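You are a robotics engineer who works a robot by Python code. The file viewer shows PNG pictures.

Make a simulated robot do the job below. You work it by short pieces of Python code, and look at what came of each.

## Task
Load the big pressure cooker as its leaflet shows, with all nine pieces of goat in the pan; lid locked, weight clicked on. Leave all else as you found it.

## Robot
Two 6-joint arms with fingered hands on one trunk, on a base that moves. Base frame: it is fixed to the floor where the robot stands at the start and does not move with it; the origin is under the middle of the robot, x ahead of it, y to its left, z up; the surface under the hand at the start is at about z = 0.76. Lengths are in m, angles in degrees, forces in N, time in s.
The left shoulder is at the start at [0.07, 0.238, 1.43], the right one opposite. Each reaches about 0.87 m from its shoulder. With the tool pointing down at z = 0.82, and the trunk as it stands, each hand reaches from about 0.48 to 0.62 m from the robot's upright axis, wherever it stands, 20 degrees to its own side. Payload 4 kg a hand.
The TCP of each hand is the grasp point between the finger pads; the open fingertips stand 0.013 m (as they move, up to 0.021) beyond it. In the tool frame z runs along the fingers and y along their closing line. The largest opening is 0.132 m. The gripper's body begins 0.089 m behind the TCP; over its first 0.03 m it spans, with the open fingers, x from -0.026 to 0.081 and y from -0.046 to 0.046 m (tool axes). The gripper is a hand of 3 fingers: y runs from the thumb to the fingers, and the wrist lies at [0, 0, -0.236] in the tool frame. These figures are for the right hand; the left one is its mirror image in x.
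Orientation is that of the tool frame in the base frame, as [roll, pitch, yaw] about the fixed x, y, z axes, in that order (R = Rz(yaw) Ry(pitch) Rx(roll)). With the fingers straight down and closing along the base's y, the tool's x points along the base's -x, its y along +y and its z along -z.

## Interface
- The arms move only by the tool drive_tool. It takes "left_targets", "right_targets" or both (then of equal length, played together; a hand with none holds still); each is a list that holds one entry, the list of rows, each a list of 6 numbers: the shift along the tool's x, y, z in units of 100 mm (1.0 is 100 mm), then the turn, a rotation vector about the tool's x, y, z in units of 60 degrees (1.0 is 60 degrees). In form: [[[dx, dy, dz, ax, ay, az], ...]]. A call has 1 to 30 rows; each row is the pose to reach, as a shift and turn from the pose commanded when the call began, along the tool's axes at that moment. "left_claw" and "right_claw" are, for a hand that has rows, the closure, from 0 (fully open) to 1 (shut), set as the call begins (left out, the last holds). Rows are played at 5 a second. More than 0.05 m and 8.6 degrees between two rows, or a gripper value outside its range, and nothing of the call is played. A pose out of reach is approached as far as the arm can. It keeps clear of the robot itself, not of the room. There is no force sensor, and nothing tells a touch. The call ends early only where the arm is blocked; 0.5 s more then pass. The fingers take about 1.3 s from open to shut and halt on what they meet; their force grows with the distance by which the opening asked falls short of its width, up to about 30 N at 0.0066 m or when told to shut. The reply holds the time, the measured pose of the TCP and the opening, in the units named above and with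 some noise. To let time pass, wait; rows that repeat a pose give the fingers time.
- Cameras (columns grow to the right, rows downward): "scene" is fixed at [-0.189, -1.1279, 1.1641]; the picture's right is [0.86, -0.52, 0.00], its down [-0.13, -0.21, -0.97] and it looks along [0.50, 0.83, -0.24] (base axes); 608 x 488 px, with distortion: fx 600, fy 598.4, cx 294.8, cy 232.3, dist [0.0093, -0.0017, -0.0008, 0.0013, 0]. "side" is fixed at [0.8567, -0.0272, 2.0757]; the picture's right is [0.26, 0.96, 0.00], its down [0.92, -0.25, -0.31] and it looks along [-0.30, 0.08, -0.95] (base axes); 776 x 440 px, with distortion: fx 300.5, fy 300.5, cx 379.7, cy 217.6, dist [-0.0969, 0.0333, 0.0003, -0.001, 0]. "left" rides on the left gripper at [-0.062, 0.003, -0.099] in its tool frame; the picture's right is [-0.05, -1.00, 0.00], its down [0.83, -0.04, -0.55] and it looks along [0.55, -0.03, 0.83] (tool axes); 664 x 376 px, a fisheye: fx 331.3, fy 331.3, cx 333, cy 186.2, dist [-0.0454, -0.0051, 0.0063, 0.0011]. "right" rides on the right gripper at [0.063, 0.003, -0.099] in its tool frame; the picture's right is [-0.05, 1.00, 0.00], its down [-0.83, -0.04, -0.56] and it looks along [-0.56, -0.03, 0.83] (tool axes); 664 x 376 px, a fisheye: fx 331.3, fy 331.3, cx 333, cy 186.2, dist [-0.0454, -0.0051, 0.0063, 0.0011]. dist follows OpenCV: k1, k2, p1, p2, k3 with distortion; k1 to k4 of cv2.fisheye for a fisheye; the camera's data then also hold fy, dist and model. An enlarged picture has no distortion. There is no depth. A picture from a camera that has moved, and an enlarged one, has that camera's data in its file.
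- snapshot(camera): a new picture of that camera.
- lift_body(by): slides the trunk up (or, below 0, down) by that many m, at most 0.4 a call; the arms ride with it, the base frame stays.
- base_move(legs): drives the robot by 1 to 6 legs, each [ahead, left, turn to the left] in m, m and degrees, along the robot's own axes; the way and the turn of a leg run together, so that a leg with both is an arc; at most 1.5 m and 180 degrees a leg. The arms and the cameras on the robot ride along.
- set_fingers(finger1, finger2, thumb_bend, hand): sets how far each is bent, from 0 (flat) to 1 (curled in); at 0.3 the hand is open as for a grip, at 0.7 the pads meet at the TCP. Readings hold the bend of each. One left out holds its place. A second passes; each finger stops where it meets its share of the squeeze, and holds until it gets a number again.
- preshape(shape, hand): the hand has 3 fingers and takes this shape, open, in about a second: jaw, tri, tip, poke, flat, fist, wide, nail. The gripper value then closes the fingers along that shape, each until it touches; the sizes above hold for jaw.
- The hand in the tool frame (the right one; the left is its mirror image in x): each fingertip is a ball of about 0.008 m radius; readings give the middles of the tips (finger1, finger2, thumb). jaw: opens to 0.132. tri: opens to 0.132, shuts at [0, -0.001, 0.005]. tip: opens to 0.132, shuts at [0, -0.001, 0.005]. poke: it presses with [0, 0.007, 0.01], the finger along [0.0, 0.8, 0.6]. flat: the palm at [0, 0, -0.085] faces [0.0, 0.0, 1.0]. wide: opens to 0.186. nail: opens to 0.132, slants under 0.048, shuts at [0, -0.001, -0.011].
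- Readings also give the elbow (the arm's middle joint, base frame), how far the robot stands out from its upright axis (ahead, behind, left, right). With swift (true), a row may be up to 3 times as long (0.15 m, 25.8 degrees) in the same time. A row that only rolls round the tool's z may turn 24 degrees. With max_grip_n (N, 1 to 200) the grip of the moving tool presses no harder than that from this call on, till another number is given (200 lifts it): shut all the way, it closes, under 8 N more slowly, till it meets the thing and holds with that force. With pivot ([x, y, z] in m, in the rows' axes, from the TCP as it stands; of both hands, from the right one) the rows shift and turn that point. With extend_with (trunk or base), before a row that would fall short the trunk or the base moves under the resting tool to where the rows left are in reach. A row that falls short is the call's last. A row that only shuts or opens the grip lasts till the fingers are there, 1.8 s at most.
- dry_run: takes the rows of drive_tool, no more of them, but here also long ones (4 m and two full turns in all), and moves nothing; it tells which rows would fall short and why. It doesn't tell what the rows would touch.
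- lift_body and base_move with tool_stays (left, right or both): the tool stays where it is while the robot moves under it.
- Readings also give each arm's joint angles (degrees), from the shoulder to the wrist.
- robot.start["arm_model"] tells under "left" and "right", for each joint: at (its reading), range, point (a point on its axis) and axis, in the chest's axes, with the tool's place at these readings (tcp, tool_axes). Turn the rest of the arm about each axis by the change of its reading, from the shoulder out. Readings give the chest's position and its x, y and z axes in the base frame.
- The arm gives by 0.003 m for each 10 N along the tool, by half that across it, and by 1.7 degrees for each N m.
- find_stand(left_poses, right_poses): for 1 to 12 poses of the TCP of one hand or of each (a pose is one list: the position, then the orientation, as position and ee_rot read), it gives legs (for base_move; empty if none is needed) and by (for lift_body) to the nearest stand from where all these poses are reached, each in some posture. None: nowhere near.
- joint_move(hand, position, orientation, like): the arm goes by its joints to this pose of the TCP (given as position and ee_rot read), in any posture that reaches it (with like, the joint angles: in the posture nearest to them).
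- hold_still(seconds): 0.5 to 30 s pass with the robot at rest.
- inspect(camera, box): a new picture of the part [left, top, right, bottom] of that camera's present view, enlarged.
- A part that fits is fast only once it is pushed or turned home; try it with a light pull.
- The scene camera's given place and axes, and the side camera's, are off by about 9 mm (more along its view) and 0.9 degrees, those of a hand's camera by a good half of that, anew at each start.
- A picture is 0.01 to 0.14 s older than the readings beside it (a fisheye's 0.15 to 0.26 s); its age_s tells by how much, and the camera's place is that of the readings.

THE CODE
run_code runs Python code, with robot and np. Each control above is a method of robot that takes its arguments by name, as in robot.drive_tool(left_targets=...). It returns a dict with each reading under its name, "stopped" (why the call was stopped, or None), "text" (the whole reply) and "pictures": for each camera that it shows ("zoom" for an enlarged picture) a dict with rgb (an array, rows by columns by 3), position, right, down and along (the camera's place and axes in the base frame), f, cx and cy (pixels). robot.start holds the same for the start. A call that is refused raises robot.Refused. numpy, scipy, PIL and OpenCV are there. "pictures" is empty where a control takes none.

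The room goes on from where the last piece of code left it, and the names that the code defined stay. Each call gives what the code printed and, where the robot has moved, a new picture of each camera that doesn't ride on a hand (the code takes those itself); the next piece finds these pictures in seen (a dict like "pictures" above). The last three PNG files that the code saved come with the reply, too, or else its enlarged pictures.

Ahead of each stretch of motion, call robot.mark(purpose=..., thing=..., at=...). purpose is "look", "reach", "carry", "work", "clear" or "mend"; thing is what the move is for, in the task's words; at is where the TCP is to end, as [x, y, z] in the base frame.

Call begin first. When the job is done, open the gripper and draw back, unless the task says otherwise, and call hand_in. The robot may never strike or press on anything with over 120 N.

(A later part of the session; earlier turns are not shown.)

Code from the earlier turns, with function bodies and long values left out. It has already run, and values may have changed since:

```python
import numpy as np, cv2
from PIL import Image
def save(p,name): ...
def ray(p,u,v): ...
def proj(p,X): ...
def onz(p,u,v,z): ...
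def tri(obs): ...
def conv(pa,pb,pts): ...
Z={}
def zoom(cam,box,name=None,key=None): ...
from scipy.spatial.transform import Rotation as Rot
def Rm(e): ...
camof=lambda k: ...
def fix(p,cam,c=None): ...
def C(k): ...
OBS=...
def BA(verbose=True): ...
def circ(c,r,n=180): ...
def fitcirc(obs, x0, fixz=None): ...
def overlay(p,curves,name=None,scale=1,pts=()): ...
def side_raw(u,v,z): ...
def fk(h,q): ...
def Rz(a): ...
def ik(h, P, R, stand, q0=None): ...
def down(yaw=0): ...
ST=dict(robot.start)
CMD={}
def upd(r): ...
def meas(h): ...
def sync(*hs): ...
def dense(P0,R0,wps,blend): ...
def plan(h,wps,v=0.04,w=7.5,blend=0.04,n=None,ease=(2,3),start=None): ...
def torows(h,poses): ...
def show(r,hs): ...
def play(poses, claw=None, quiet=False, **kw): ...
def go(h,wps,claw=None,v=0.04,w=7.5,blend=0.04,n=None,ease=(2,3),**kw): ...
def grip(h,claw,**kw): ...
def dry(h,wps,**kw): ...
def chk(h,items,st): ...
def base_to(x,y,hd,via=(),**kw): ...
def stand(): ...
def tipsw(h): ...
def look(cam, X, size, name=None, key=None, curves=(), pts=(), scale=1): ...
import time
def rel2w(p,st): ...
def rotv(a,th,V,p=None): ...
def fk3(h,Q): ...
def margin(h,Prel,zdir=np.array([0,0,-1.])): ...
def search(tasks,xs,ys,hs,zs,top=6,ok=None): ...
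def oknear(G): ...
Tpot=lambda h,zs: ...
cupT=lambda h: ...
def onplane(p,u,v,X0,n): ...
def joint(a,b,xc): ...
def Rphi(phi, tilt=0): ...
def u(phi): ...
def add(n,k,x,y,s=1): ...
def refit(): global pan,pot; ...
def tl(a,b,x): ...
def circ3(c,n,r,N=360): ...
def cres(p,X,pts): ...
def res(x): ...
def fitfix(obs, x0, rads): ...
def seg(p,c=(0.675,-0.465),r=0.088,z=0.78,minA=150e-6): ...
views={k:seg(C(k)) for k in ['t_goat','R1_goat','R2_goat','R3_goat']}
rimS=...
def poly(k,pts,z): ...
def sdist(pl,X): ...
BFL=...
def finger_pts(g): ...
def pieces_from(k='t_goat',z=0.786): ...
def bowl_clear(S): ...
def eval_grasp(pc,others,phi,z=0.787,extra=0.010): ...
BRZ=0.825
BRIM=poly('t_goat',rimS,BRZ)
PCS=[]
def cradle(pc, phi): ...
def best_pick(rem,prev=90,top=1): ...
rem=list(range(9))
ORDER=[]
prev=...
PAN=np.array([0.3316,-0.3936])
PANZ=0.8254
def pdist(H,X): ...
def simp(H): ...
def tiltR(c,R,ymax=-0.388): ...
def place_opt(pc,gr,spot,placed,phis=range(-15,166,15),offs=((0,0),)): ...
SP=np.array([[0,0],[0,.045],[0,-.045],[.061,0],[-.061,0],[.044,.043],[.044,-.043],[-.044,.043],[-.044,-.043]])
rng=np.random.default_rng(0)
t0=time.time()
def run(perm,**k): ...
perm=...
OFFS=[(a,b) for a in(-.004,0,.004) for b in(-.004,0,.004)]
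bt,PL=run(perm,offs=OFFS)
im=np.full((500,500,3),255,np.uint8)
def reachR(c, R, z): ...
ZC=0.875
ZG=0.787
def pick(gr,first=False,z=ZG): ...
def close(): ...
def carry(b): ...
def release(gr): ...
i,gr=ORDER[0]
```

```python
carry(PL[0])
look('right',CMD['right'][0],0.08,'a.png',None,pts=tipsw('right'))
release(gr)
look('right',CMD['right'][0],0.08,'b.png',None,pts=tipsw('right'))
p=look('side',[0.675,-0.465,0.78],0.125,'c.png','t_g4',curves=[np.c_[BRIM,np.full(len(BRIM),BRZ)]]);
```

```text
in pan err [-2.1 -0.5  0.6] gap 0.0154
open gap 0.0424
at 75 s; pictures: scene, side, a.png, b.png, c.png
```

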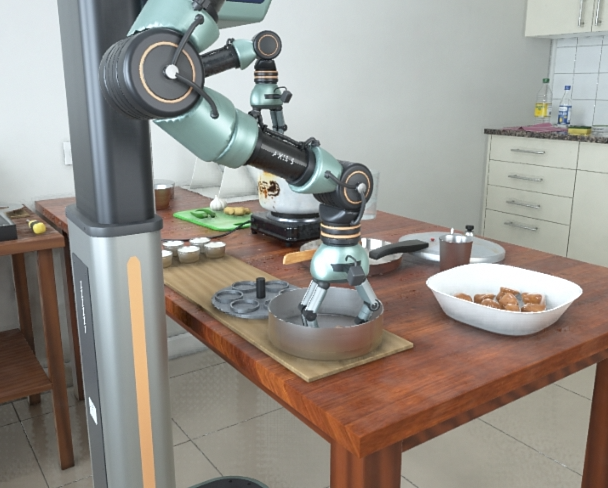

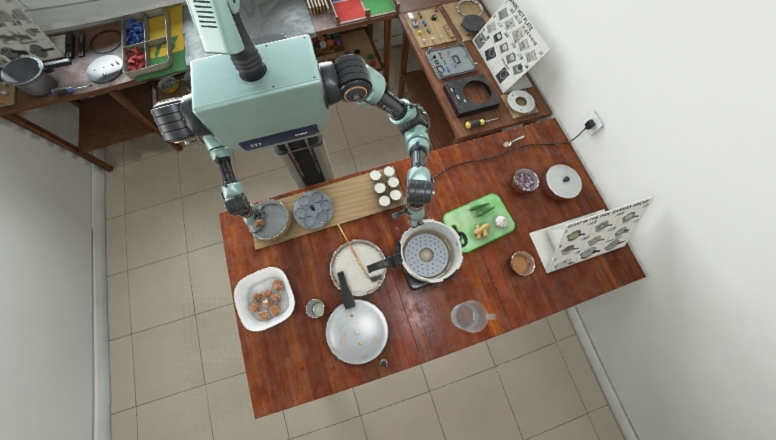

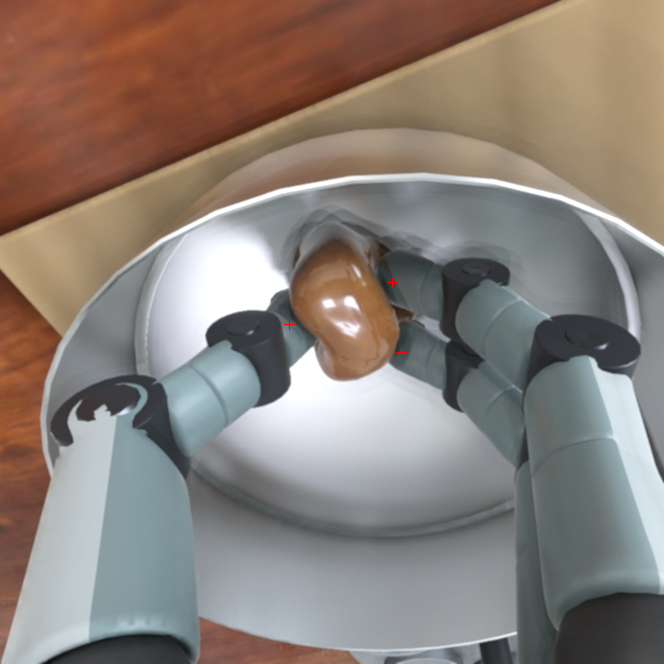

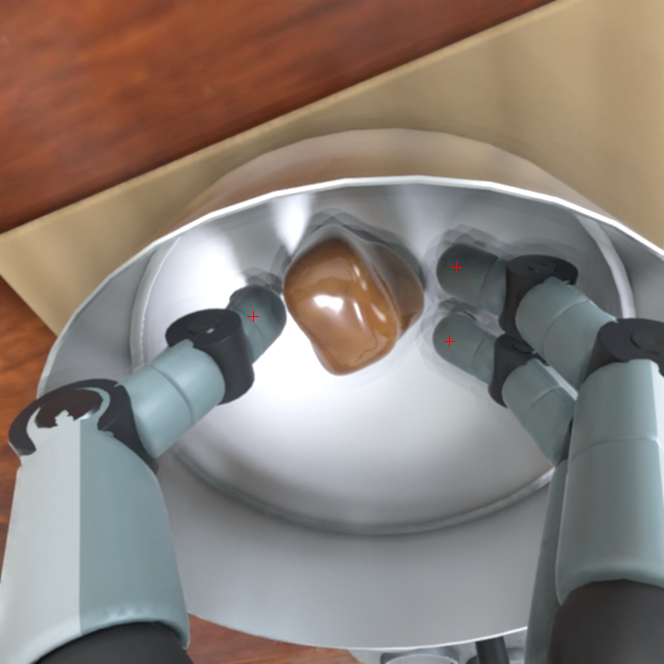

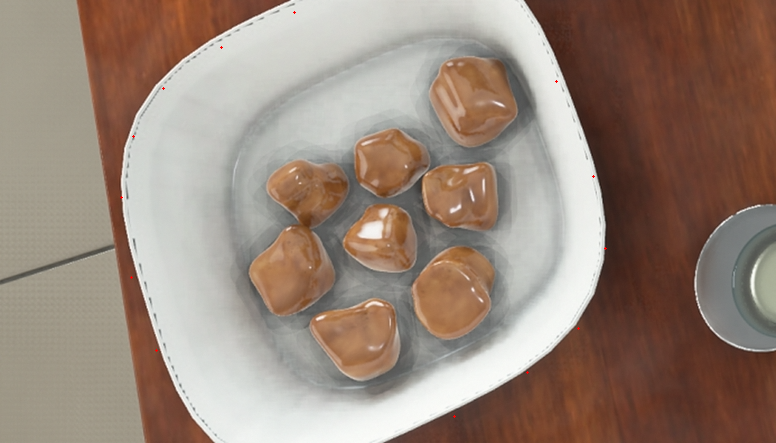

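```python
def bowl_mask_poly(p):
    im=p['rgb'].astype(float);m=((im.max(2)-im.min(2))<0.16*im.max(2))&(im.mean(2)>185)
    reg=np.zeros(m.shape,np.uint8);cv2.fillPoly(reg,[proj(p,circ([0.67,-0.465,BRZ],0.145,60)).astype(np.int32)],1)
    m=cv2.morphologyEx((m&(reg>0)).astype(np.uint8),cv2.MORPH_OPEN,np.ones((3,3)))
    cs_,_=cv2.findContours(m,cv2.RETR_EXTERNAL,cv2.CHAIN_APPROX_NONE);cs_=[c for c in cs_ if cv2.contourArea(c)>1500]
    h=cv2.convexHull(np.vstack(cs_))[:,0]
    return np.array([onz(p,a,b,BRZ)[:2] for a,b in h])
def cen(H): M=cv2.moments((H*1000).astype(np.float32));return np.array([M['m10'],M['m01']])/M['m00']/1000
B0=cen(bowl_mask_poly(C('t_goat')))
def side_goat(): return look('side',[0.67,-0.465,0.80],0.16,None,'t_g')
p=side_goat();B1=cen(bowl_mask_poly(p));print('bowl shift',B1-B0)
FL1=poly('t_g4',[(232,190),(238,150),(265,110),(330,72),(400,44),(460,38),(500,55),(530,130),(560,220),(562,270),(540,315),(470,355),(390,388),(330,388),(290,370),(262,320),(245,260)],0.769)-(B1-B0)
RIM0=BRIM.copy()
def bowl_clear(S):
    a=-pdist(BFL,S);b=-pdist(BRIM,S);t=np.clip((S[:,2]-0.769)/(BRZ-0.769),0,1)
    d=(a*(1-t)+(b-0.003)*t)*0.88
    return np.where(S[:,2]>BRZ,np.hypot(np.maximum(b,0),S[:,2]-BRZ),d)-S[:,3]
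for i,pc in enumerate(PCS):
    s=min(views['t_goat'],key=lambda s:np.linalg.norm(onz(C('t_goat'),*s['uv'],pc['z'])[:2]-pc['c']))
    pc['sc']=onz(C('t_goat'),*s['uv'],pc['z'])[:2]
def update(rem):
    global BFL,BRIM
    p=side_goat();sh=cen(bowl_mask_poly(p))-B0;BFL=FL1+sh;BRIM=RIM0+sh
    ss=seg(p,c=np.array([0.675,-0.465])+sh,r=0.097);print('bowl shift',sh.round(4),'seen',len(ss),'expected',len(rem))
    for i in rem:
        pc=PCS[i];s=min(ss,key=lambda s:np.linalg.norm(onz(p,*s['uv'],pc['z'])[:2]-pc['sc']));c=onz(p,*s['uv'],pc['z'])[:2];dd=c-pc['sc']
        pc['c']=pc['c']+dd;pc['h']=pc['h']+dd;pc['sc']=c
        Hs=np.array([onz(p,a,b,pc['z'])[:2] for a,b in s['hull']]);out=pdist(Hs,pc['h']).max()
        if out>0.004: pc['h']=(Hs-c)*0.96+c;pc['c']=c;print(' piece',i,'turned')
        if np.linalg.norm(dd)>0.003: print(' piece',i,'moved',dd.round(4))
    return len(ss)
REM=[i for i,_ in ORDER[1:]];update(REM)
print('check first grip',eval_grasp(PCS[1],[],115)['cl'])
def best_pick(rem,prev=90,top=1):
    c=[]
    for i in rem:
        for phi in range(-15,166,10):
            r=eval_grasp(PCS[i],[PCS[j] for j in rem if j!=i],phi,extra=0.008)
            if min(r['cl']-0.003,r['cn'])<-0.012: continue
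            a,b,_=cradle(PCS[i],phi);r['a']=a;r['b']=b
            sc=min(2*(r['cl']-0.003),r['cn'],0.003)-0.1*r['w']-0.00008*max(a-10,0)-0.25*max(b-0.003,0)-0.00001*abs(phi-prev)
            c.append((sc,i,r))
    c.sort(key=lambda x:-x[0]);return c[:top]
rem=list(REM);prev=120
while rem:
    sc,i,r=best_pick(rem,prev)[0];prev=r['phi']
    print(i,' '.join(f"{k}={np.round(v,4)}" for k,v in r.items()));rem.remove(i)
```

```text
bowl shift [-0.0071  0.0009]
bowl shift [-0.0071  0.0009] seen 8 expected 8
 piece 0 moved [-0.0059  0.0023]
 piece 2 moved [-0.0065  0.0011]
 piece 3 moved [-0.0055  0.0009]
 piece 4 moved [-0.0071  0.0009]
 piece 6 moved [-0.0072  0.0007]
 piece 5 moved [-0.0072  0.0009]
 piece 7 moved [-0.0072  0.0008]
 piece 8 moved [-0.0072  0.0007]
check first grip 0.0020177197749894245
7 phi=75 c=[ 0.7186 -0.4376] w=0.042 g=0.05 cl=0.0007 cn=-0.0064 long=0.0477 a=15.5001 b=0.0015
8 phi=85 c=[ 0.7287 -0.4884] w=0.0414 g=0.0494 cl=0.0057 cn=0.0092 long=0.0393 a=16.7991 b=0.0015
6 phi=25 c=[ 0.6867 -0.5173] w=0.0393 g=0.0473 cl=0.0149 cn=0.0033 long=0.0394 a=3.4627 b=0.003
3 phi=-15 c=[ 0.647  -0.5046] w=0.0333 g=0.0413 cl=0.0202 cn=0.0047 long=0.0386 a=13.7187 b=0.0005
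5 phi=35 c=[ 0.6827 -0.4679] w=0.0405 g=0.0485 cl=0.0271 cn=0.0048 long=0.0344 a=14.0834 b=0.001
2 phi=-15 c=[ 0.644  -0.4584] w=0.0348 g=0.0428 cl=0.0259 cn=0.0038 long=0.0366 a=6.9851 b=0.001
4 phi=25 c=[ 0.6691 -0.4242] w=0.0376 g=0.0456 cl=0.0155 cn=0.0033 long=0.0388 a=9.641 b=0.001
0 phi=15 c=[ 0.6208 -0.4106] w=0.0452 g=0.0532 cl=0.0 cn=1 long=0.0414 a=4.7136 b=0.0015
at 75 s; pictures: 288_zoom.png, 289_zoom.png
```

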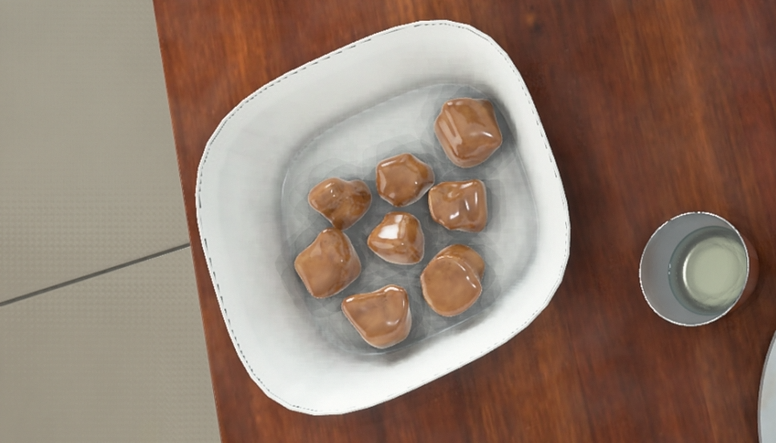

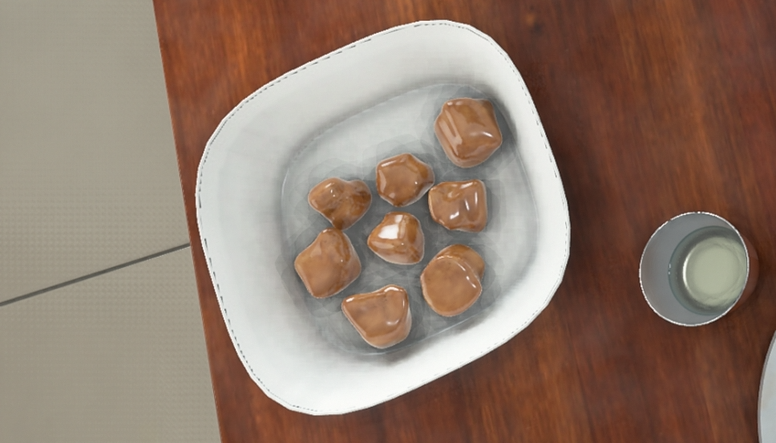

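```python
def eval_grasp(pc,others,phi,z=0.788,extra=0.008,off=0,sh=0):
    e=u(phi);t=np.array([-e[1],e[0]]);a=(pc['h']-pc['c'])@e;b=(pc['h']-pc['c'])@t
    w=a.max()-a.min();c=pc['c']+e*((a.max()+a.min())/2+sh)+t*((b.max()+b.min())/2+off)
    g=w+extra;R=Rphi(phi);F=finger_pts(g);F=F[F[:,2]>-0.06];S=np.c_[F[:,:3]@R.T+[*c,z],F[:,3]]
    cl=bowl_clear(S).min();cn=1
    for o in others:
        d=pdist(o['h'],S)+0.009;dz=np.maximum(S[:,2]-0.796,0)
        cn=min(cn,(np.hypot(np.maximum(d,0),dz)+np.minimum(d,0)*(dz==0)-0.009-S[:,3]).min())
    return dict(phi=phi,c=c,w=w,g=g,cl=cl,cn=cn,off=off)
def cradle(pc,r):
    e=u(r['phi']);t=np.array([-e[1],e[0]]);out=[]
    for off,sg in [(.012,1),(-.012,1),(0,-1)]:
        ys=np.arange(0.04,0,-0.0005);Pn=r['c']+np.outer(ys*sg,e)+t*off;d=pdist(pc['h'],Pn);k=np.argmax(d<0.008)
        g=pdist(pc['h'],Pn[k]+np.eye(2)*0.003)-pdist(pc['h'],Pn[k]-np.eye(2)*0.003);g/=np.linalg.norm(g)
        out.append((ys[k],np.degrees(np.arctan2(g@t,g@e*sg))))
    return abs(out[2][1]),abs(out[0][0]-out[1][0])
def best_pick(rem,prev=90,top=1):
    c=[]
    for i in rem:
        for phi in range(-95,166,10):
          for off in (-.004,0,.004):
            r=eval_grasp(PCS[i],[PCS[j] for j in rem if j!=i],phi,off=off)
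            if min(r['cl']-0.003,r['cn'])<-0.008: continue
            a,b=cradle(PCS[i],r);r['a']=a;r['b']=b
            sc=min(2*(r['cl']-0.003),r['cn'],0.003)-0.1*r['w']-0.00008*max(a-10,0)-0.25*max(b-0.003,0)-0.00002*abs(phi-prev)-0.3*abs(off)
            c.append((sc,i,r))
    c.sort(key=lambda x:-x[0]);return c[:top]
pr=lambda i,r:print(i,' '.join(f"{k}={np.round(v,4)}" for k,v in r.items()))
for sc,i,r in best_pick(REM,120,8): pr(i,r)
print()
rem=list(REM);prev=120
while rem:
    sc,i,r=best_pick(rem,prev)[0];prev=r['phi'];pr(i,r);rem.remove(i)
```

```text
7 phi=75 c=[ 0.7147 -0.4365] w=0.042 g=0.05 cl=0.0032 cn=-0.0025 off=0.004 a=15.4894 b=0.0035
3 phi=135 c=[ 0.6416 -0.507 ] w=0.034 g=0.042 cl=0.0159 cn=-0.0047 off=0.004 a=10.4746 b=0.0115
7 phi=75 c=[ 0.7186 -0.4376] w=0.042 g=0.05 cl=0.0011 cn=-0.0064 off=0 a=15.5001 b=0.0015
7 phi=125 c=[ 0.7217 -0.4345] w=0.0462 g=0.0542 cl=0.0079 cn=-0.0066 off=-0.004 a=6.6434 b=0.007
7 phi=65 c=[ 0.7149 -0.4362] w=0.0437 g=0.0517 cl=-0.0003 cn=-0.0073 off=0.004 a=8.3391 b=0.005
4 phi=35 c=[ 0.6669 -0.421 ] w=0.0382 g=0.0462 cl=0.0093 cn=-0.0073 off=0.004 a=17.1184 b=0.006
4 phi=25 c=[ 0.6675 -0.4206] w=0.0376 g=0.0456 cl=0.0127 cn=-0.0066 off=0.004 a=26.5433 b=0.0055
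3 phi=-65 c=[ 0.6419 -0.5048] w=0.0369 g=0.0449 cl=0.0091 cn=-0.0061 off=-0.004 a=20.3361 b=0.0005

7 phi=75 c=[ 0.7147 -0.4365] w=0.042 g=0.05 cl=0.0032 cn=-0.0025 off=0.004 a=15.4894 b=0.0035
8 phi=85 c=[ 0.7287 -0.4884] w=0.0414 g=0.0494 cl=0.0061 cn=0.0092 off=0 a=14.9264 b=0.0015
6 phi=25 c=[ 0.6867 -0.5173] w=0.0393 g=0.0473 cl=0.0154 cn=0.0033 off=0 a=3.4628 b=0.003
3 phi=-15 c=[ 0.647  -0.5046] w=0.0333 g=0.0413 cl=0.0207 cn=0.0047 off=0 a=12.111 b=0.0005
5 phi=35 c=[ 0.6827 -0.4679] w=0.0405 g=0.0485 cl=0.0274 cn=0.0048 off=0 a=14.0834 b=0.001
2 phi=-15 c=[ 0.644  -0.4584] w=0.0348 g=0.0428 cl=0.0264 cn=0.0038 off=0 a=6.0222 b=0.001
4 phi=25 c=[ 0.6691 -0.4242] w=0.0376 g=0.0456 cl=0.016 cn=0.0032 off=0 a=10.9773 b=0.001
0 phi=15 c=[ 0.6219 -0.4144] w=0.0452 g=0.0532 cl=0.0018 cn=1 off=-0.004 a=8.3474 b=0.0045
at 75 s; pictures: none, as the robot has not moved
```

```python
PLACED=[PL[0]['H']];FREE=[0,1,3,4,5,6,7,8]
def replan(T=8):
    rem=list(REM);prev=PREV;od=[]
    while rem:
        sc,i,r=best_pick(rem,prev)[0];prev=r['phi'];od.append((i,r));rem.remove(i)
    def run(perm):
        placed=list(PLACED);tot=0
        for (i,gr),s in zip(od,perm):
            b=place_opt(PCS[i],gr,SP[s],placed,phis=[f for f in gr['phi']+np.arange(-60,61,30) if -100<f<168]);placed.append(b['H']);tot+=b['cost']
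        return tot
    perm=list(FREE);bt=run(perm);t0=time.time()
    while time.time()-t0<T and len(perm)>1:
        p2=list(perm);a,b=rng.choice(len(perm),2,replace=False);p2[a],p2[b]=p2[b],p2[a];t=run(p2)
        if t<bt: bt,perm=t,p2
    FREE[:]=perm;return od
PREV=130;od=replan(15);print(FREE)
def one(i,gr):
    global PREV
    s=FREE[0];b=place_opt(PCS[i],gr,SP[s],PLACED,phis=[f for f in gr['phi']+np.arange(-60,61,15) if -100<f<168],offs=OFFS)
    pr(i,gr);print('spot',s,b['phi'],(b['c']-PAN).round(3),'drop %.3f ov %.4f'%(b['z']-.7915,b['ov']))
    pick(gr,z=0.788);close()
    if ST['right_finger_gap']<0.01: raise RuntimeError('missed')
    look('right',CMD['right'][0],0.08,None,'R_held')
    carry(b)
    if ST['right_finger_gap']<0.006: raise RuntimeError('lost')
    release(gr);REM.remove(i);FREE.pop(0);PLACED.append(b['H']);PREV=b['phi']
    q=look('right',[*PAN,0.79],0.11,None,'R_pan')
    im=np.hstack([Z['R_held']['rgb'],overlay(q,[np.c_[H,np.full(len(H),.789)] for H in PLACED])])
    return im
im=one(*od[0]);Image.fromarray(im).save('a.png');update(REM);save(Z['t_g'],'b.png')
```

```text
[3, 0, 6, 8, 1, 5, 4, 7]
7 phi=75 c=[ 0.7147 -0.4365] w=0.042 g=0.05 cl=0.0032 cn=-0.0025 off=0.004 a=15.4894 b=0.0035
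spot 3 90 [ 0.053 -0.005] drop 0.000 ov 0.0000
at piece err [-1.7 -2.4 -2.1] gap 0.0495
closed gap 0.018 [0.64, 0.62, 0.64]
in pan err [-1.1 -2.6  2.5] gap 0.011
open gap 0.0429
bowl shift [-0.0071  0.0009] seen 7 expected 7
 piece 5 moved [-0.003  -0.0012]
at 85 s; pictures: scene, side, a.png, b.png
```

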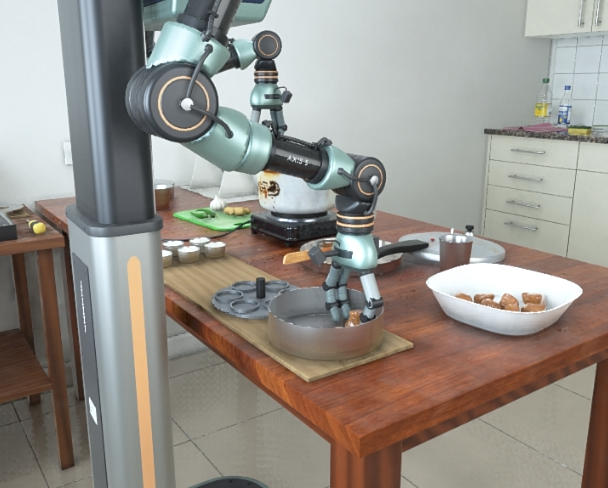

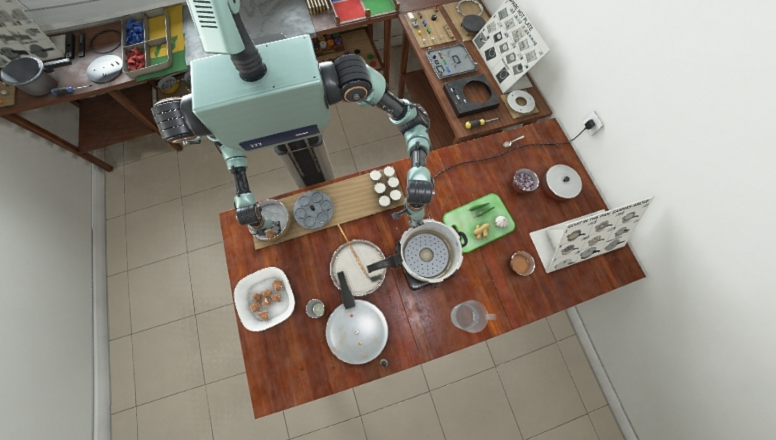

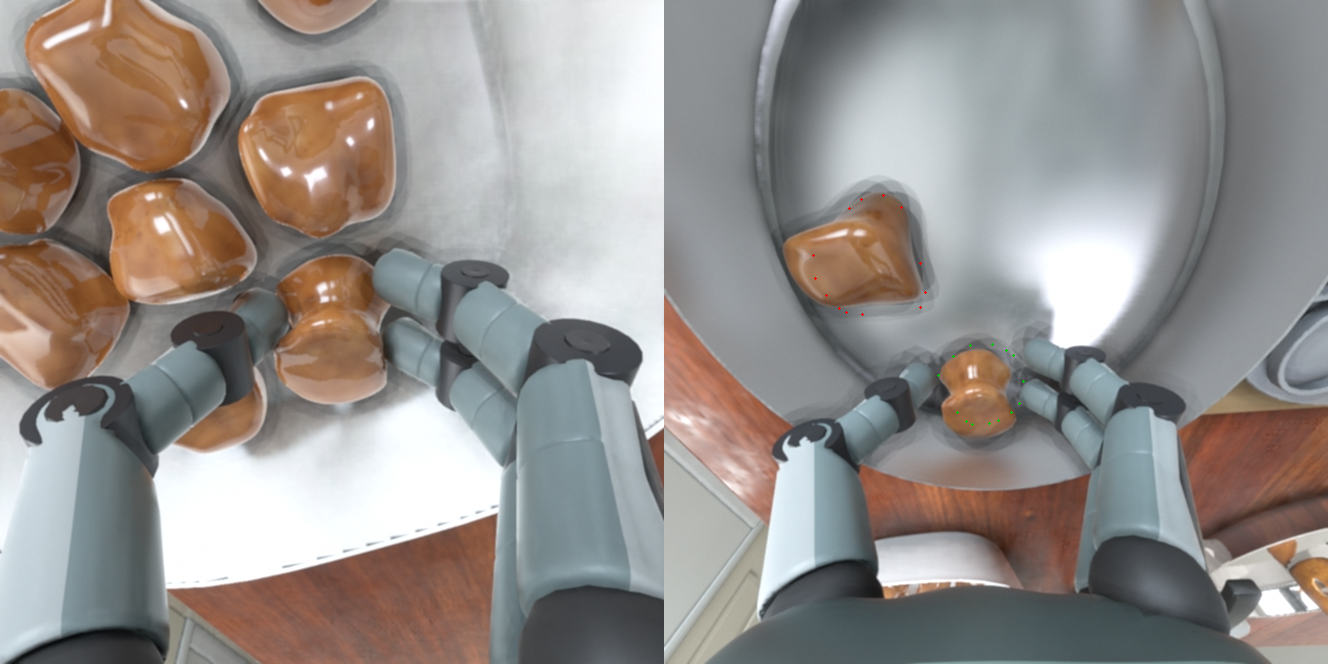

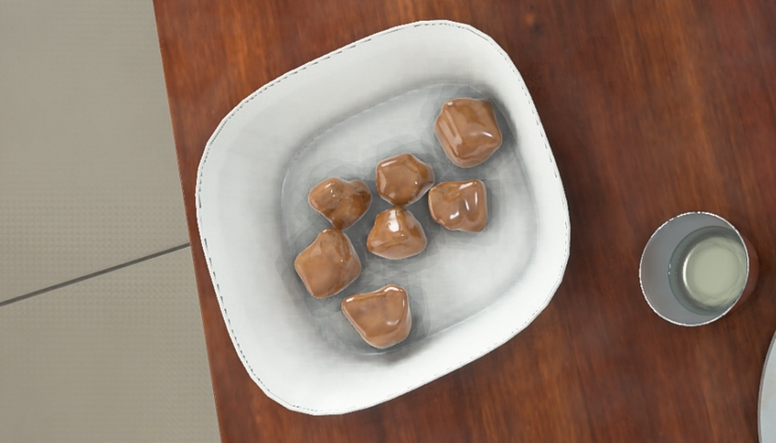

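```python
def close():
    grip('right',1.0,max_grip_n=5,quiet=True);print('closed gap',ST['right_finger_gap'],ST['right_bend'])
_carry=carry
def carry(b):
    b=dict(b);b['z']=max(b['z'],0.794);_carry(b)
def release(gr):
    robot.mark(purpose='clear',thing='goat piece',at=[*map(float,CMD['right'][0][:2]),ZC])
    grip('right',1-(gr['w']+0.006)/0.132,quiet=True);print('open gap',ST['right_finger_gap']);sync('right')
sync('right')
ims=[]
for k in range(2):
    od=replan(5);ims.append(one(*od[0]));n=update(REM)
    if n!=len(REM): break
Image.fromarray(np.vstack(ims)).save('a.png');save(Z['t_g'],'b.png')
```

```text
8 phi=85 c=[ 0.7288 -0.4886] w=0.0414 g=0.0494 cl=0.006 cn=0.0093 off=0 a=14.9264 b=0.0015
spot 0 130 [ 0.002 -0.001] drop 0.000 ov 0.0000
at piece err [-2.5 -0.9  3.3] gap 0.0488
closed gap 0.0202 [0.65, 0.63, 0.61]
in pan err [-2.3  1.   3.2] gap 0.0149
open gap 0.0484
bowl shift [-0.0071  0.0009] seen 6 expected 6
6 phi=25 c=[ 0.6867 -0.5172] w=0.0393 g=0.0473 cl=0.0155 cn=0.0032 off=0 a=3.4628 b=0.003
spot 8 -35 [-0.043 -0.047] drop 0.028 ov 0.0000
at piece err [ 1.6 -1.1 -0.3] gap 0.0484
closed gap 0.0206 [0.64, 0.62, 0.63]
in pan err [ 1.8  0.7 -0.3] gap 0.0139
open gap 0.0453
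bowl shift [-0.0071  0.0009] seen 5 expected 5
at 108 s; pictures: scene, side, a.png, b.png
```

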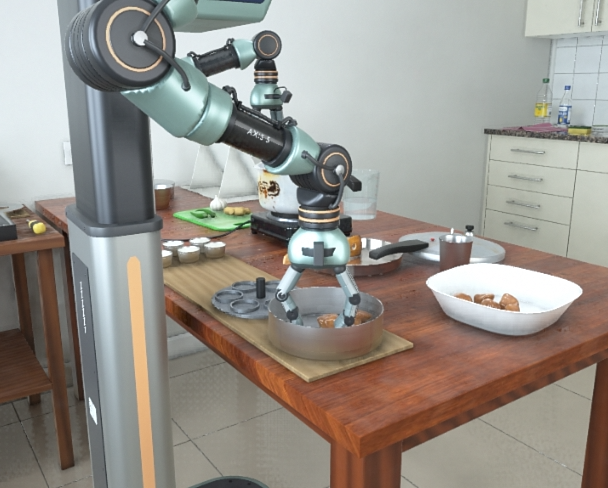

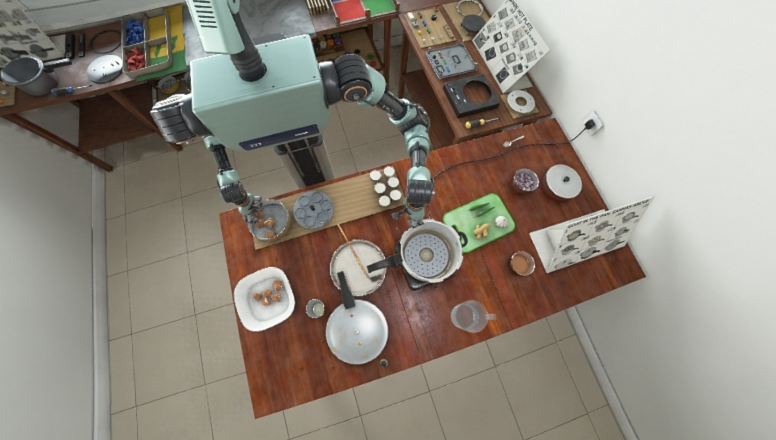

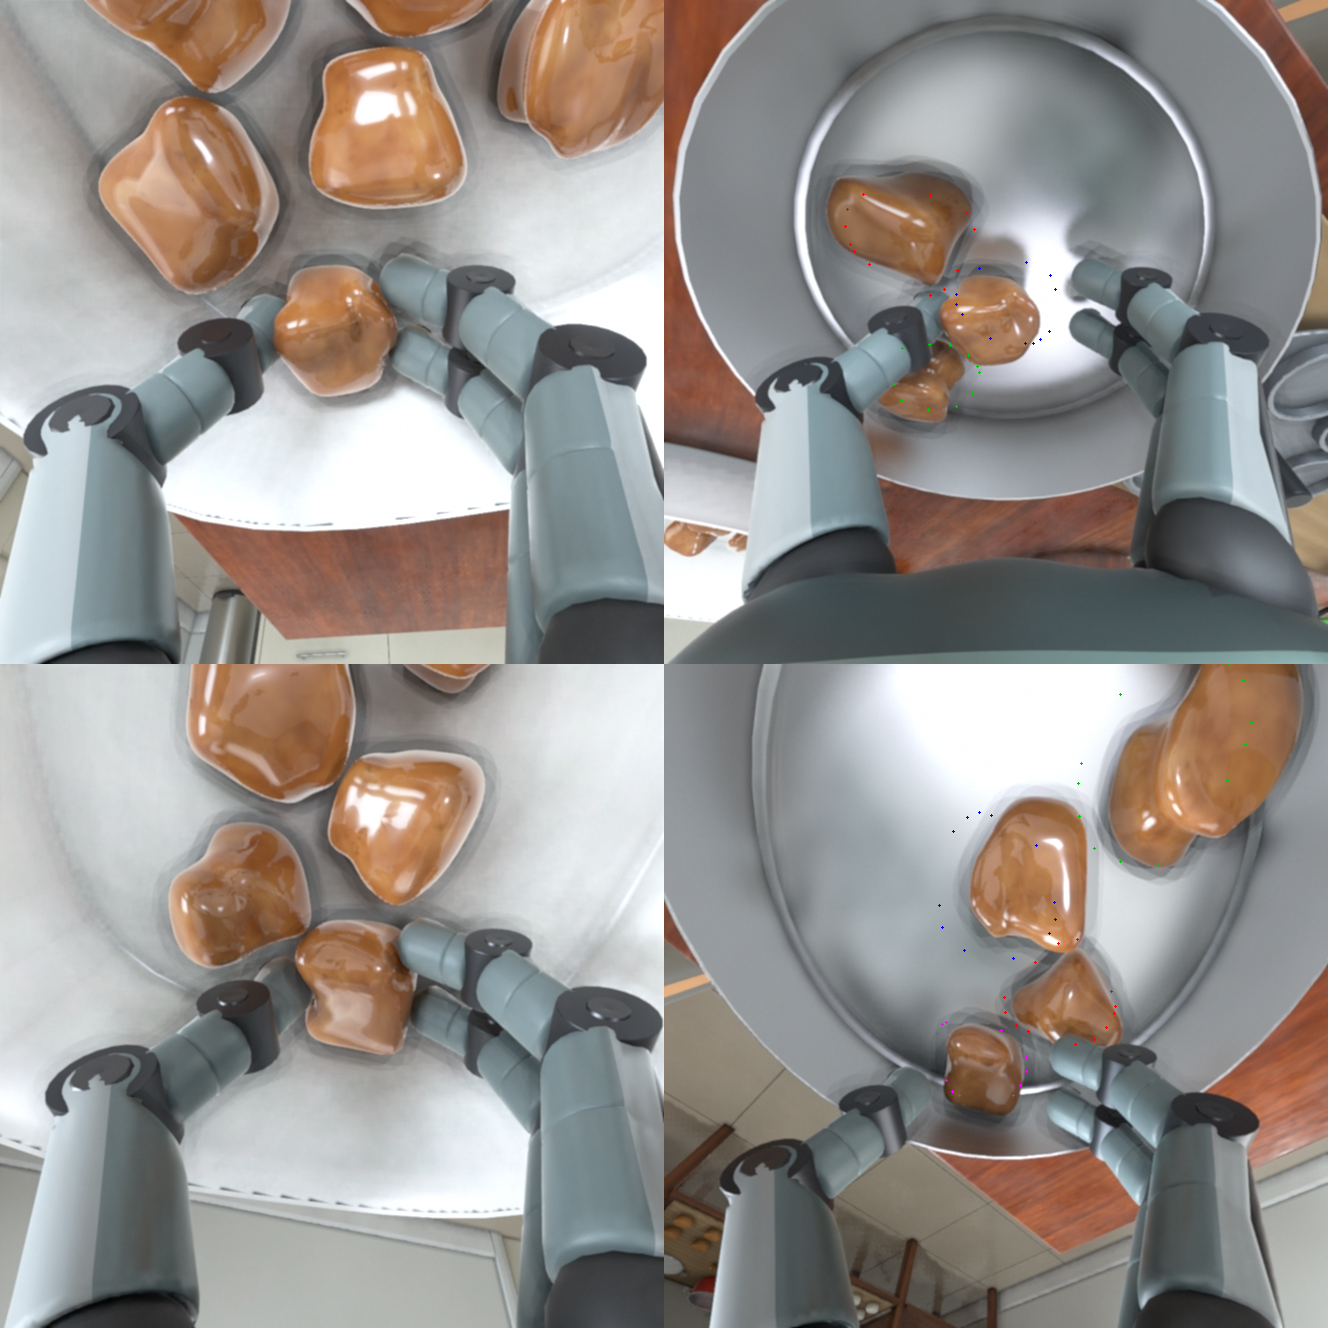

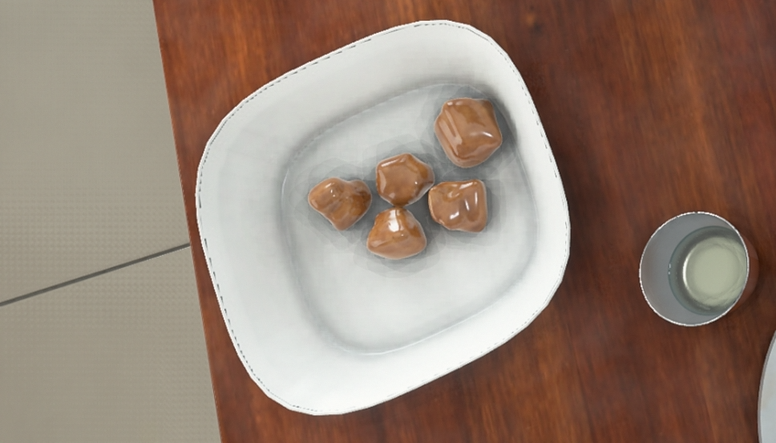

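```python
def see_pan():
    global PLACED
    p=look('side',[*PAN,0.80],0.12,None,'t_pn');ss=seg(p,c=PAN,r=0.088,z=0.788,minA=300e-6)
    Hs=[simp(np.array([onz(p,a,b,0.788)[:2] for a,b in s['hull']])) for s in ss]
    Hs=[(H-cen(H))*0.95+cen(H) for H in Hs if cv2.contourArea((H*1000).astype(np.float32))<2200]
    new=[]
    for H in PLACED:
        m=[G for G in Hs if np.linalg.norm(cen(G)-cen(H))<0.017 and cv2.contourArea((G*1000).astype(np.float32))>600]
        new.append(min(m,key=lambda G:np.linalg.norm(cen(G)-cen(H))) if m else H)
    print('pan seen',len(Hs),'of',len(PLACED));PLACED=new
def free_place(pc,gr,left):
    best=None;gx=np.arange(-0.064,0.065,0.008)
    cand=[np.array([a,b]) for a in gx for b in gx if np.hypot(a,b)<0.067 and not(abs(a)<0.03 and abs(b)>0.05)]
    ok=[c for c in cand if min(pdist(H,(PAN+c)[None])[0] for H in PLACED)>0.019]
    for c in ok:
        # room left for the others
        rest=[d for d in ok if np.linalg.norm(d-c)>0.042];n=0;ch=[]
        for d in sorted(rest,key=lambda d:-np.linalg.norm(d)):
            if all(np.linalg.norm(d-e)>0.042 for e in ch): ch.append(d)
        b=place_opt(pc,gr,c,PLACED,phis=[f for f in gr['phi']+np.arange(-80,81,20) if -100<f<168])
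        b['cost']+=0.02*max(0,left-len(ch))-0.00025*len(rest)*(left>0)
        if best is None or b['cost']<best['cost']: best=b
    return best
def one(i,gr):
    global PREV
    pr(i,gr);pick(gr,z=0.788);close()
    if ST['right_finger_gap']<0.008: raise RuntimeError('missed')
    see_pan()
    pc=dict(PCS[i]);pc['h']=(pc['h']-pc['c'])*0.95+pc['c'];g2=dict(gr);g2['w']=gr['w']-0.004
    b=free_place(pc,g2,len(REM)-1)
    print('place',b['phi'],(b['c']-PAN).round(3),'drop %.3f ov %.4f'%(b['z']-.7915,b['ov']))
    carry(b)
    if ST['right_finger_gap']<0.005: raise RuntimeError('lost')
    release(g2);REM.remove(i);PLACED.append(b['H']);PREV=b['phi']
    q=look('right',[*PAN,0.79],0.11,None,'R_pan')
    a=overlay(C('t_pn'),[np.c_[H,np.full(len(H),.789)] for H in PLACED])
    return np.hstack([cv2.resize(a[:,166:609],(664,664)),overlay(q,[np.c_[H,np.full(len(H),.789)] for H in PLACED])])
ims=[]
for k in range(2):
    sc,i,gr=best_pick(REM,PREV)[0];ims.append(one(i,gr));n=update(REM)
    if n!=len(REM): break
Image.fromarray(np.vstack(ims)).save('a.png');save(Z['t_g'],'b.png')
```

```text
3 phi=-35 c=[ 0.6449 -0.5046] w=0.0334 g=0.0414 cl=0.0153 cn=0.0092 off=0 a=11.7253 b=0.0025
at piece err [-0.1  1.6 -1.3] gap 0.0407
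closed gap 0.0112 [0.64, 0.66, 0.66]
pan seen 5 of 4
place -15 [0.015 0.047] drop 0.000 ov 0.0000
in pan err [-0.   0.2  0.3] gap 0.0065
open gap 0.036
bowl shift [-0.0071  0.0009] seen 4 expected 4
5 phi=35 c=[ 0.6798 -0.4687] w=0.0405 g=0.0485 cl=0.03 cn=0.0046 off=0 a=14.0834 b=0.001
at piece err [1.4 0.7 0.6] gap 0.0486
closed gap 0.0196 [0.63, 0.63, 0.64]
pan seen 6 of 5
place 55 [-0.047  0.034] drop 0.000 ov 0.0000
in pan err [-0.  -0.7  0.8] gap 0.0056
open gap 0.044
bowl shift [-0.0071  0.0009] seen 3 expected 3
at 127 s; pictures: scene, side, a.png, b.png
```

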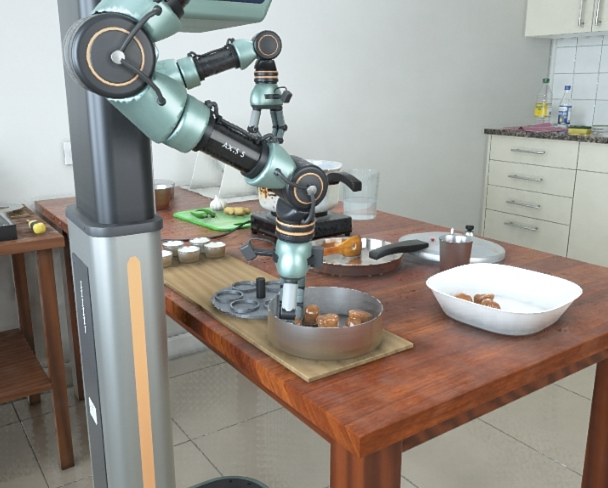

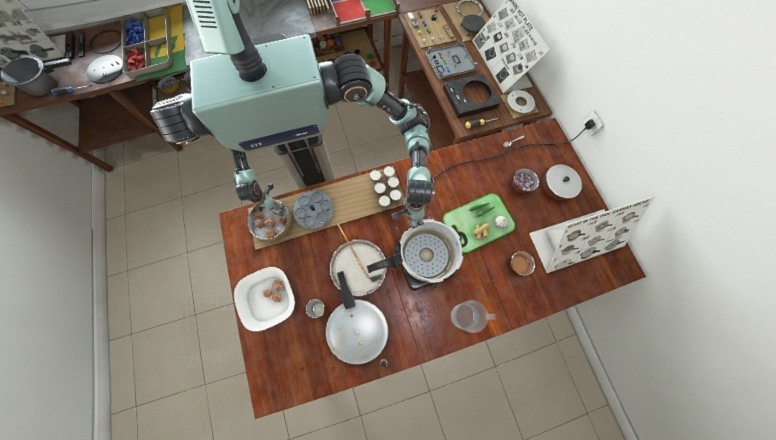

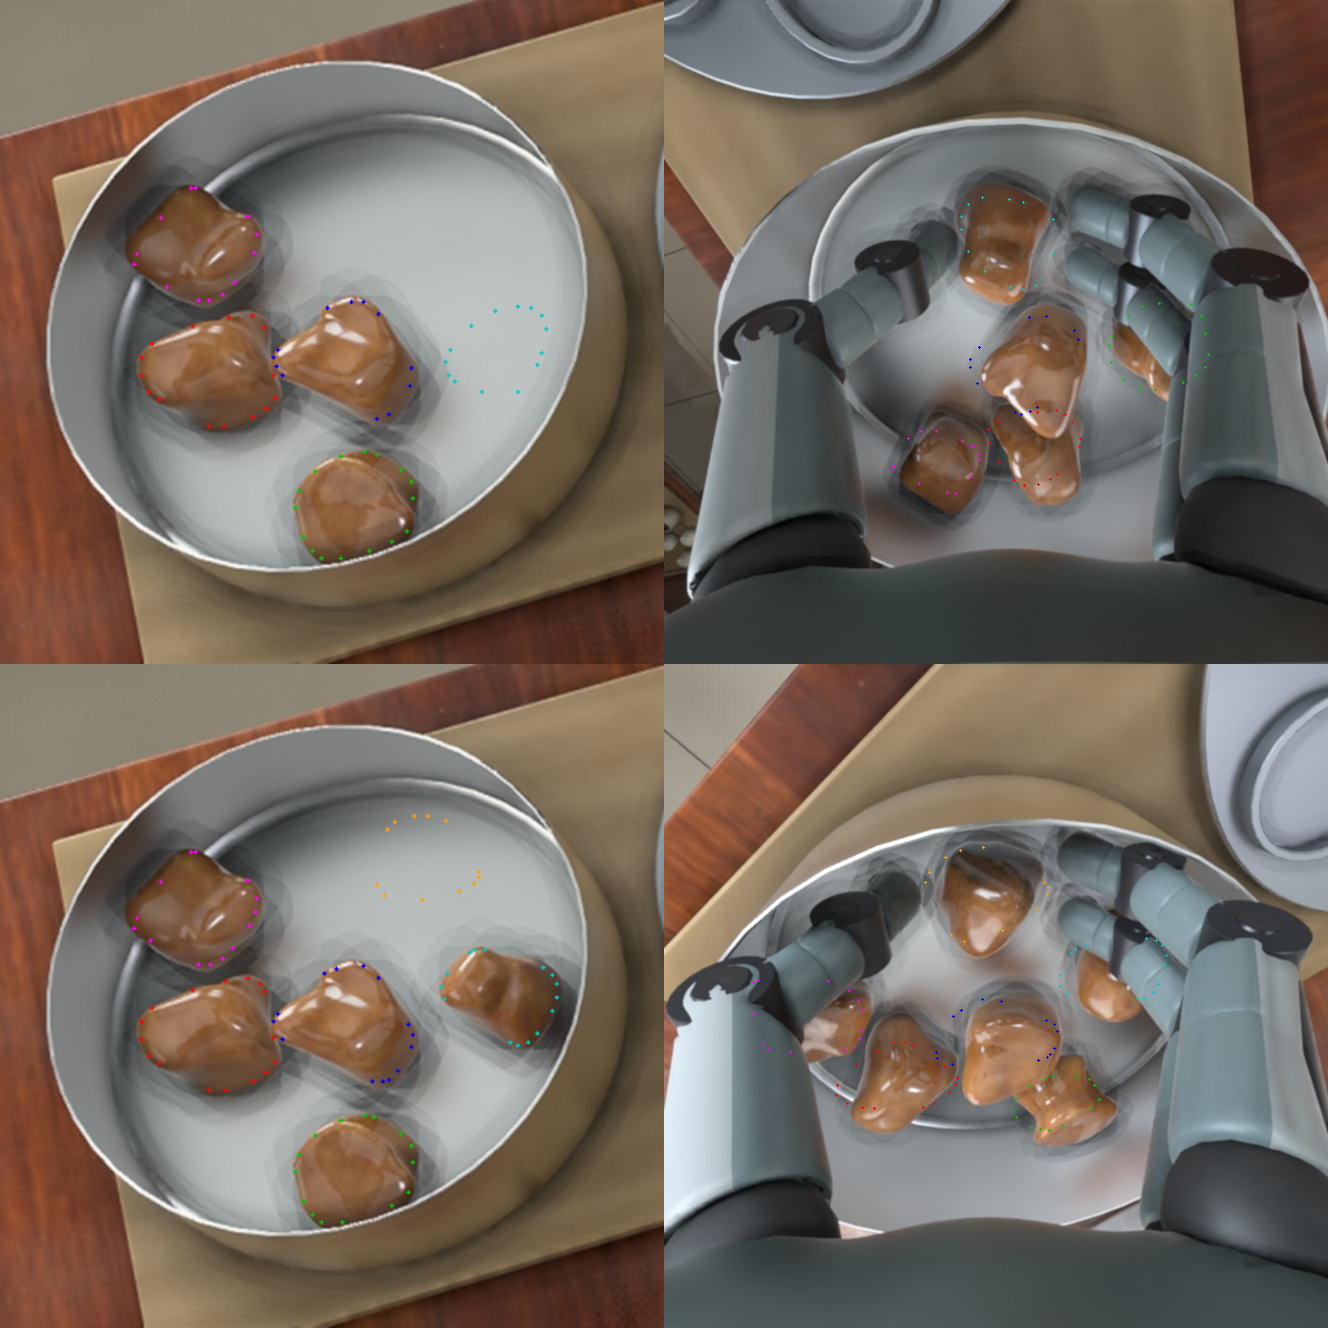

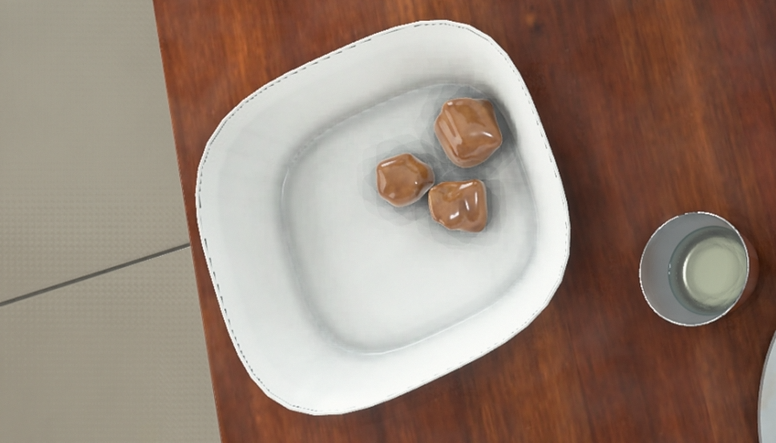

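```python
def one(i,gr):
    global PREV
    pr(i,gr);pick(gr,z=0.789);close()
    if ST['right_finger_gap']<0.006: raise RuntimeError('missed')
    see_pan()
    pc=dict(PCS[i]);pc['h']=(pc['h']-pc['c'])*0.95+pc['c'];g2=dict(gr);g2['w']=gr['w']-0.004
    b=free_place(pc,g2,len(REM)-1)
    print('place',b['phi'],(b['c']-PAN).round(3),'drop %.3f ov %.4f'%(b['z']-.7915,b['ov']))
    carry(b)
    release(g2);REM.remove(i);PLACED.append(b['H']);PREV=b['phi']
    q=look('right',[*PAN,0.79],0.11,None,'R_pan')
    a=overlay(C('t_pn'),[np.c_[H,np.full(len(H),.789)] for H in PLACED])
    return np.hstack([cv2.resize(a[:,166:609],(664,664)),overlay(q,[np.c_[H,np.full(len(H),.789)] for H in PLACED])])
ims=[]
for k in range(2):
    sc,i,gr=best_pick(REM,PREV)[0];ims.append(one(i,gr));n=update(REM)
    if n!=len(REM): break
Image.fromarray(np.vstack(ims)).save('a.png');save(Z['t_g'],'b.png')
```

```text
4 phi=95 c=[ 0.67   -0.4243] w=0.0368 g=0.0448 cl=0.0063 cn=0.0044 off=0 a=4.5747 b=0.0035
at piece err [0.9 1.2 3.1] gap 0.045
closed gap 0.0061 [0.67, 0.65, 0.68]
pan seen 6 of 6
place 135 [0.048 0.032] drop 0.028 ov 0.0000
in pan err [11.4  0.9 52.1] gap 0.0003
open gap 0.0382
bowl shift [-0.0071  0.0009] seen 2 expected 2
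2 phi=45 c=[ 0.6432 -0.4592] w=0.0383 g=0.0463 cl=0.0288 cn=0.009 off=0 a=1.7424 b=0.0025
at piece err [ 1.6 -2.4  1. ] gap 0.0459
closed gap 0.0168 [0.64, 0.64, 0.64]
pan seen 7 of 7
place 45 [ 0.04  -0.048] drop 0.030 ov 0.0000
in pan err [-1.3 -1.7 -0.6] gap 0.0109
open gap 0.0413
bowl shift [-0.0071  0.0008] seen 1 expected 1
at 146 s; pictures: scene, side, a.png, b.png
```

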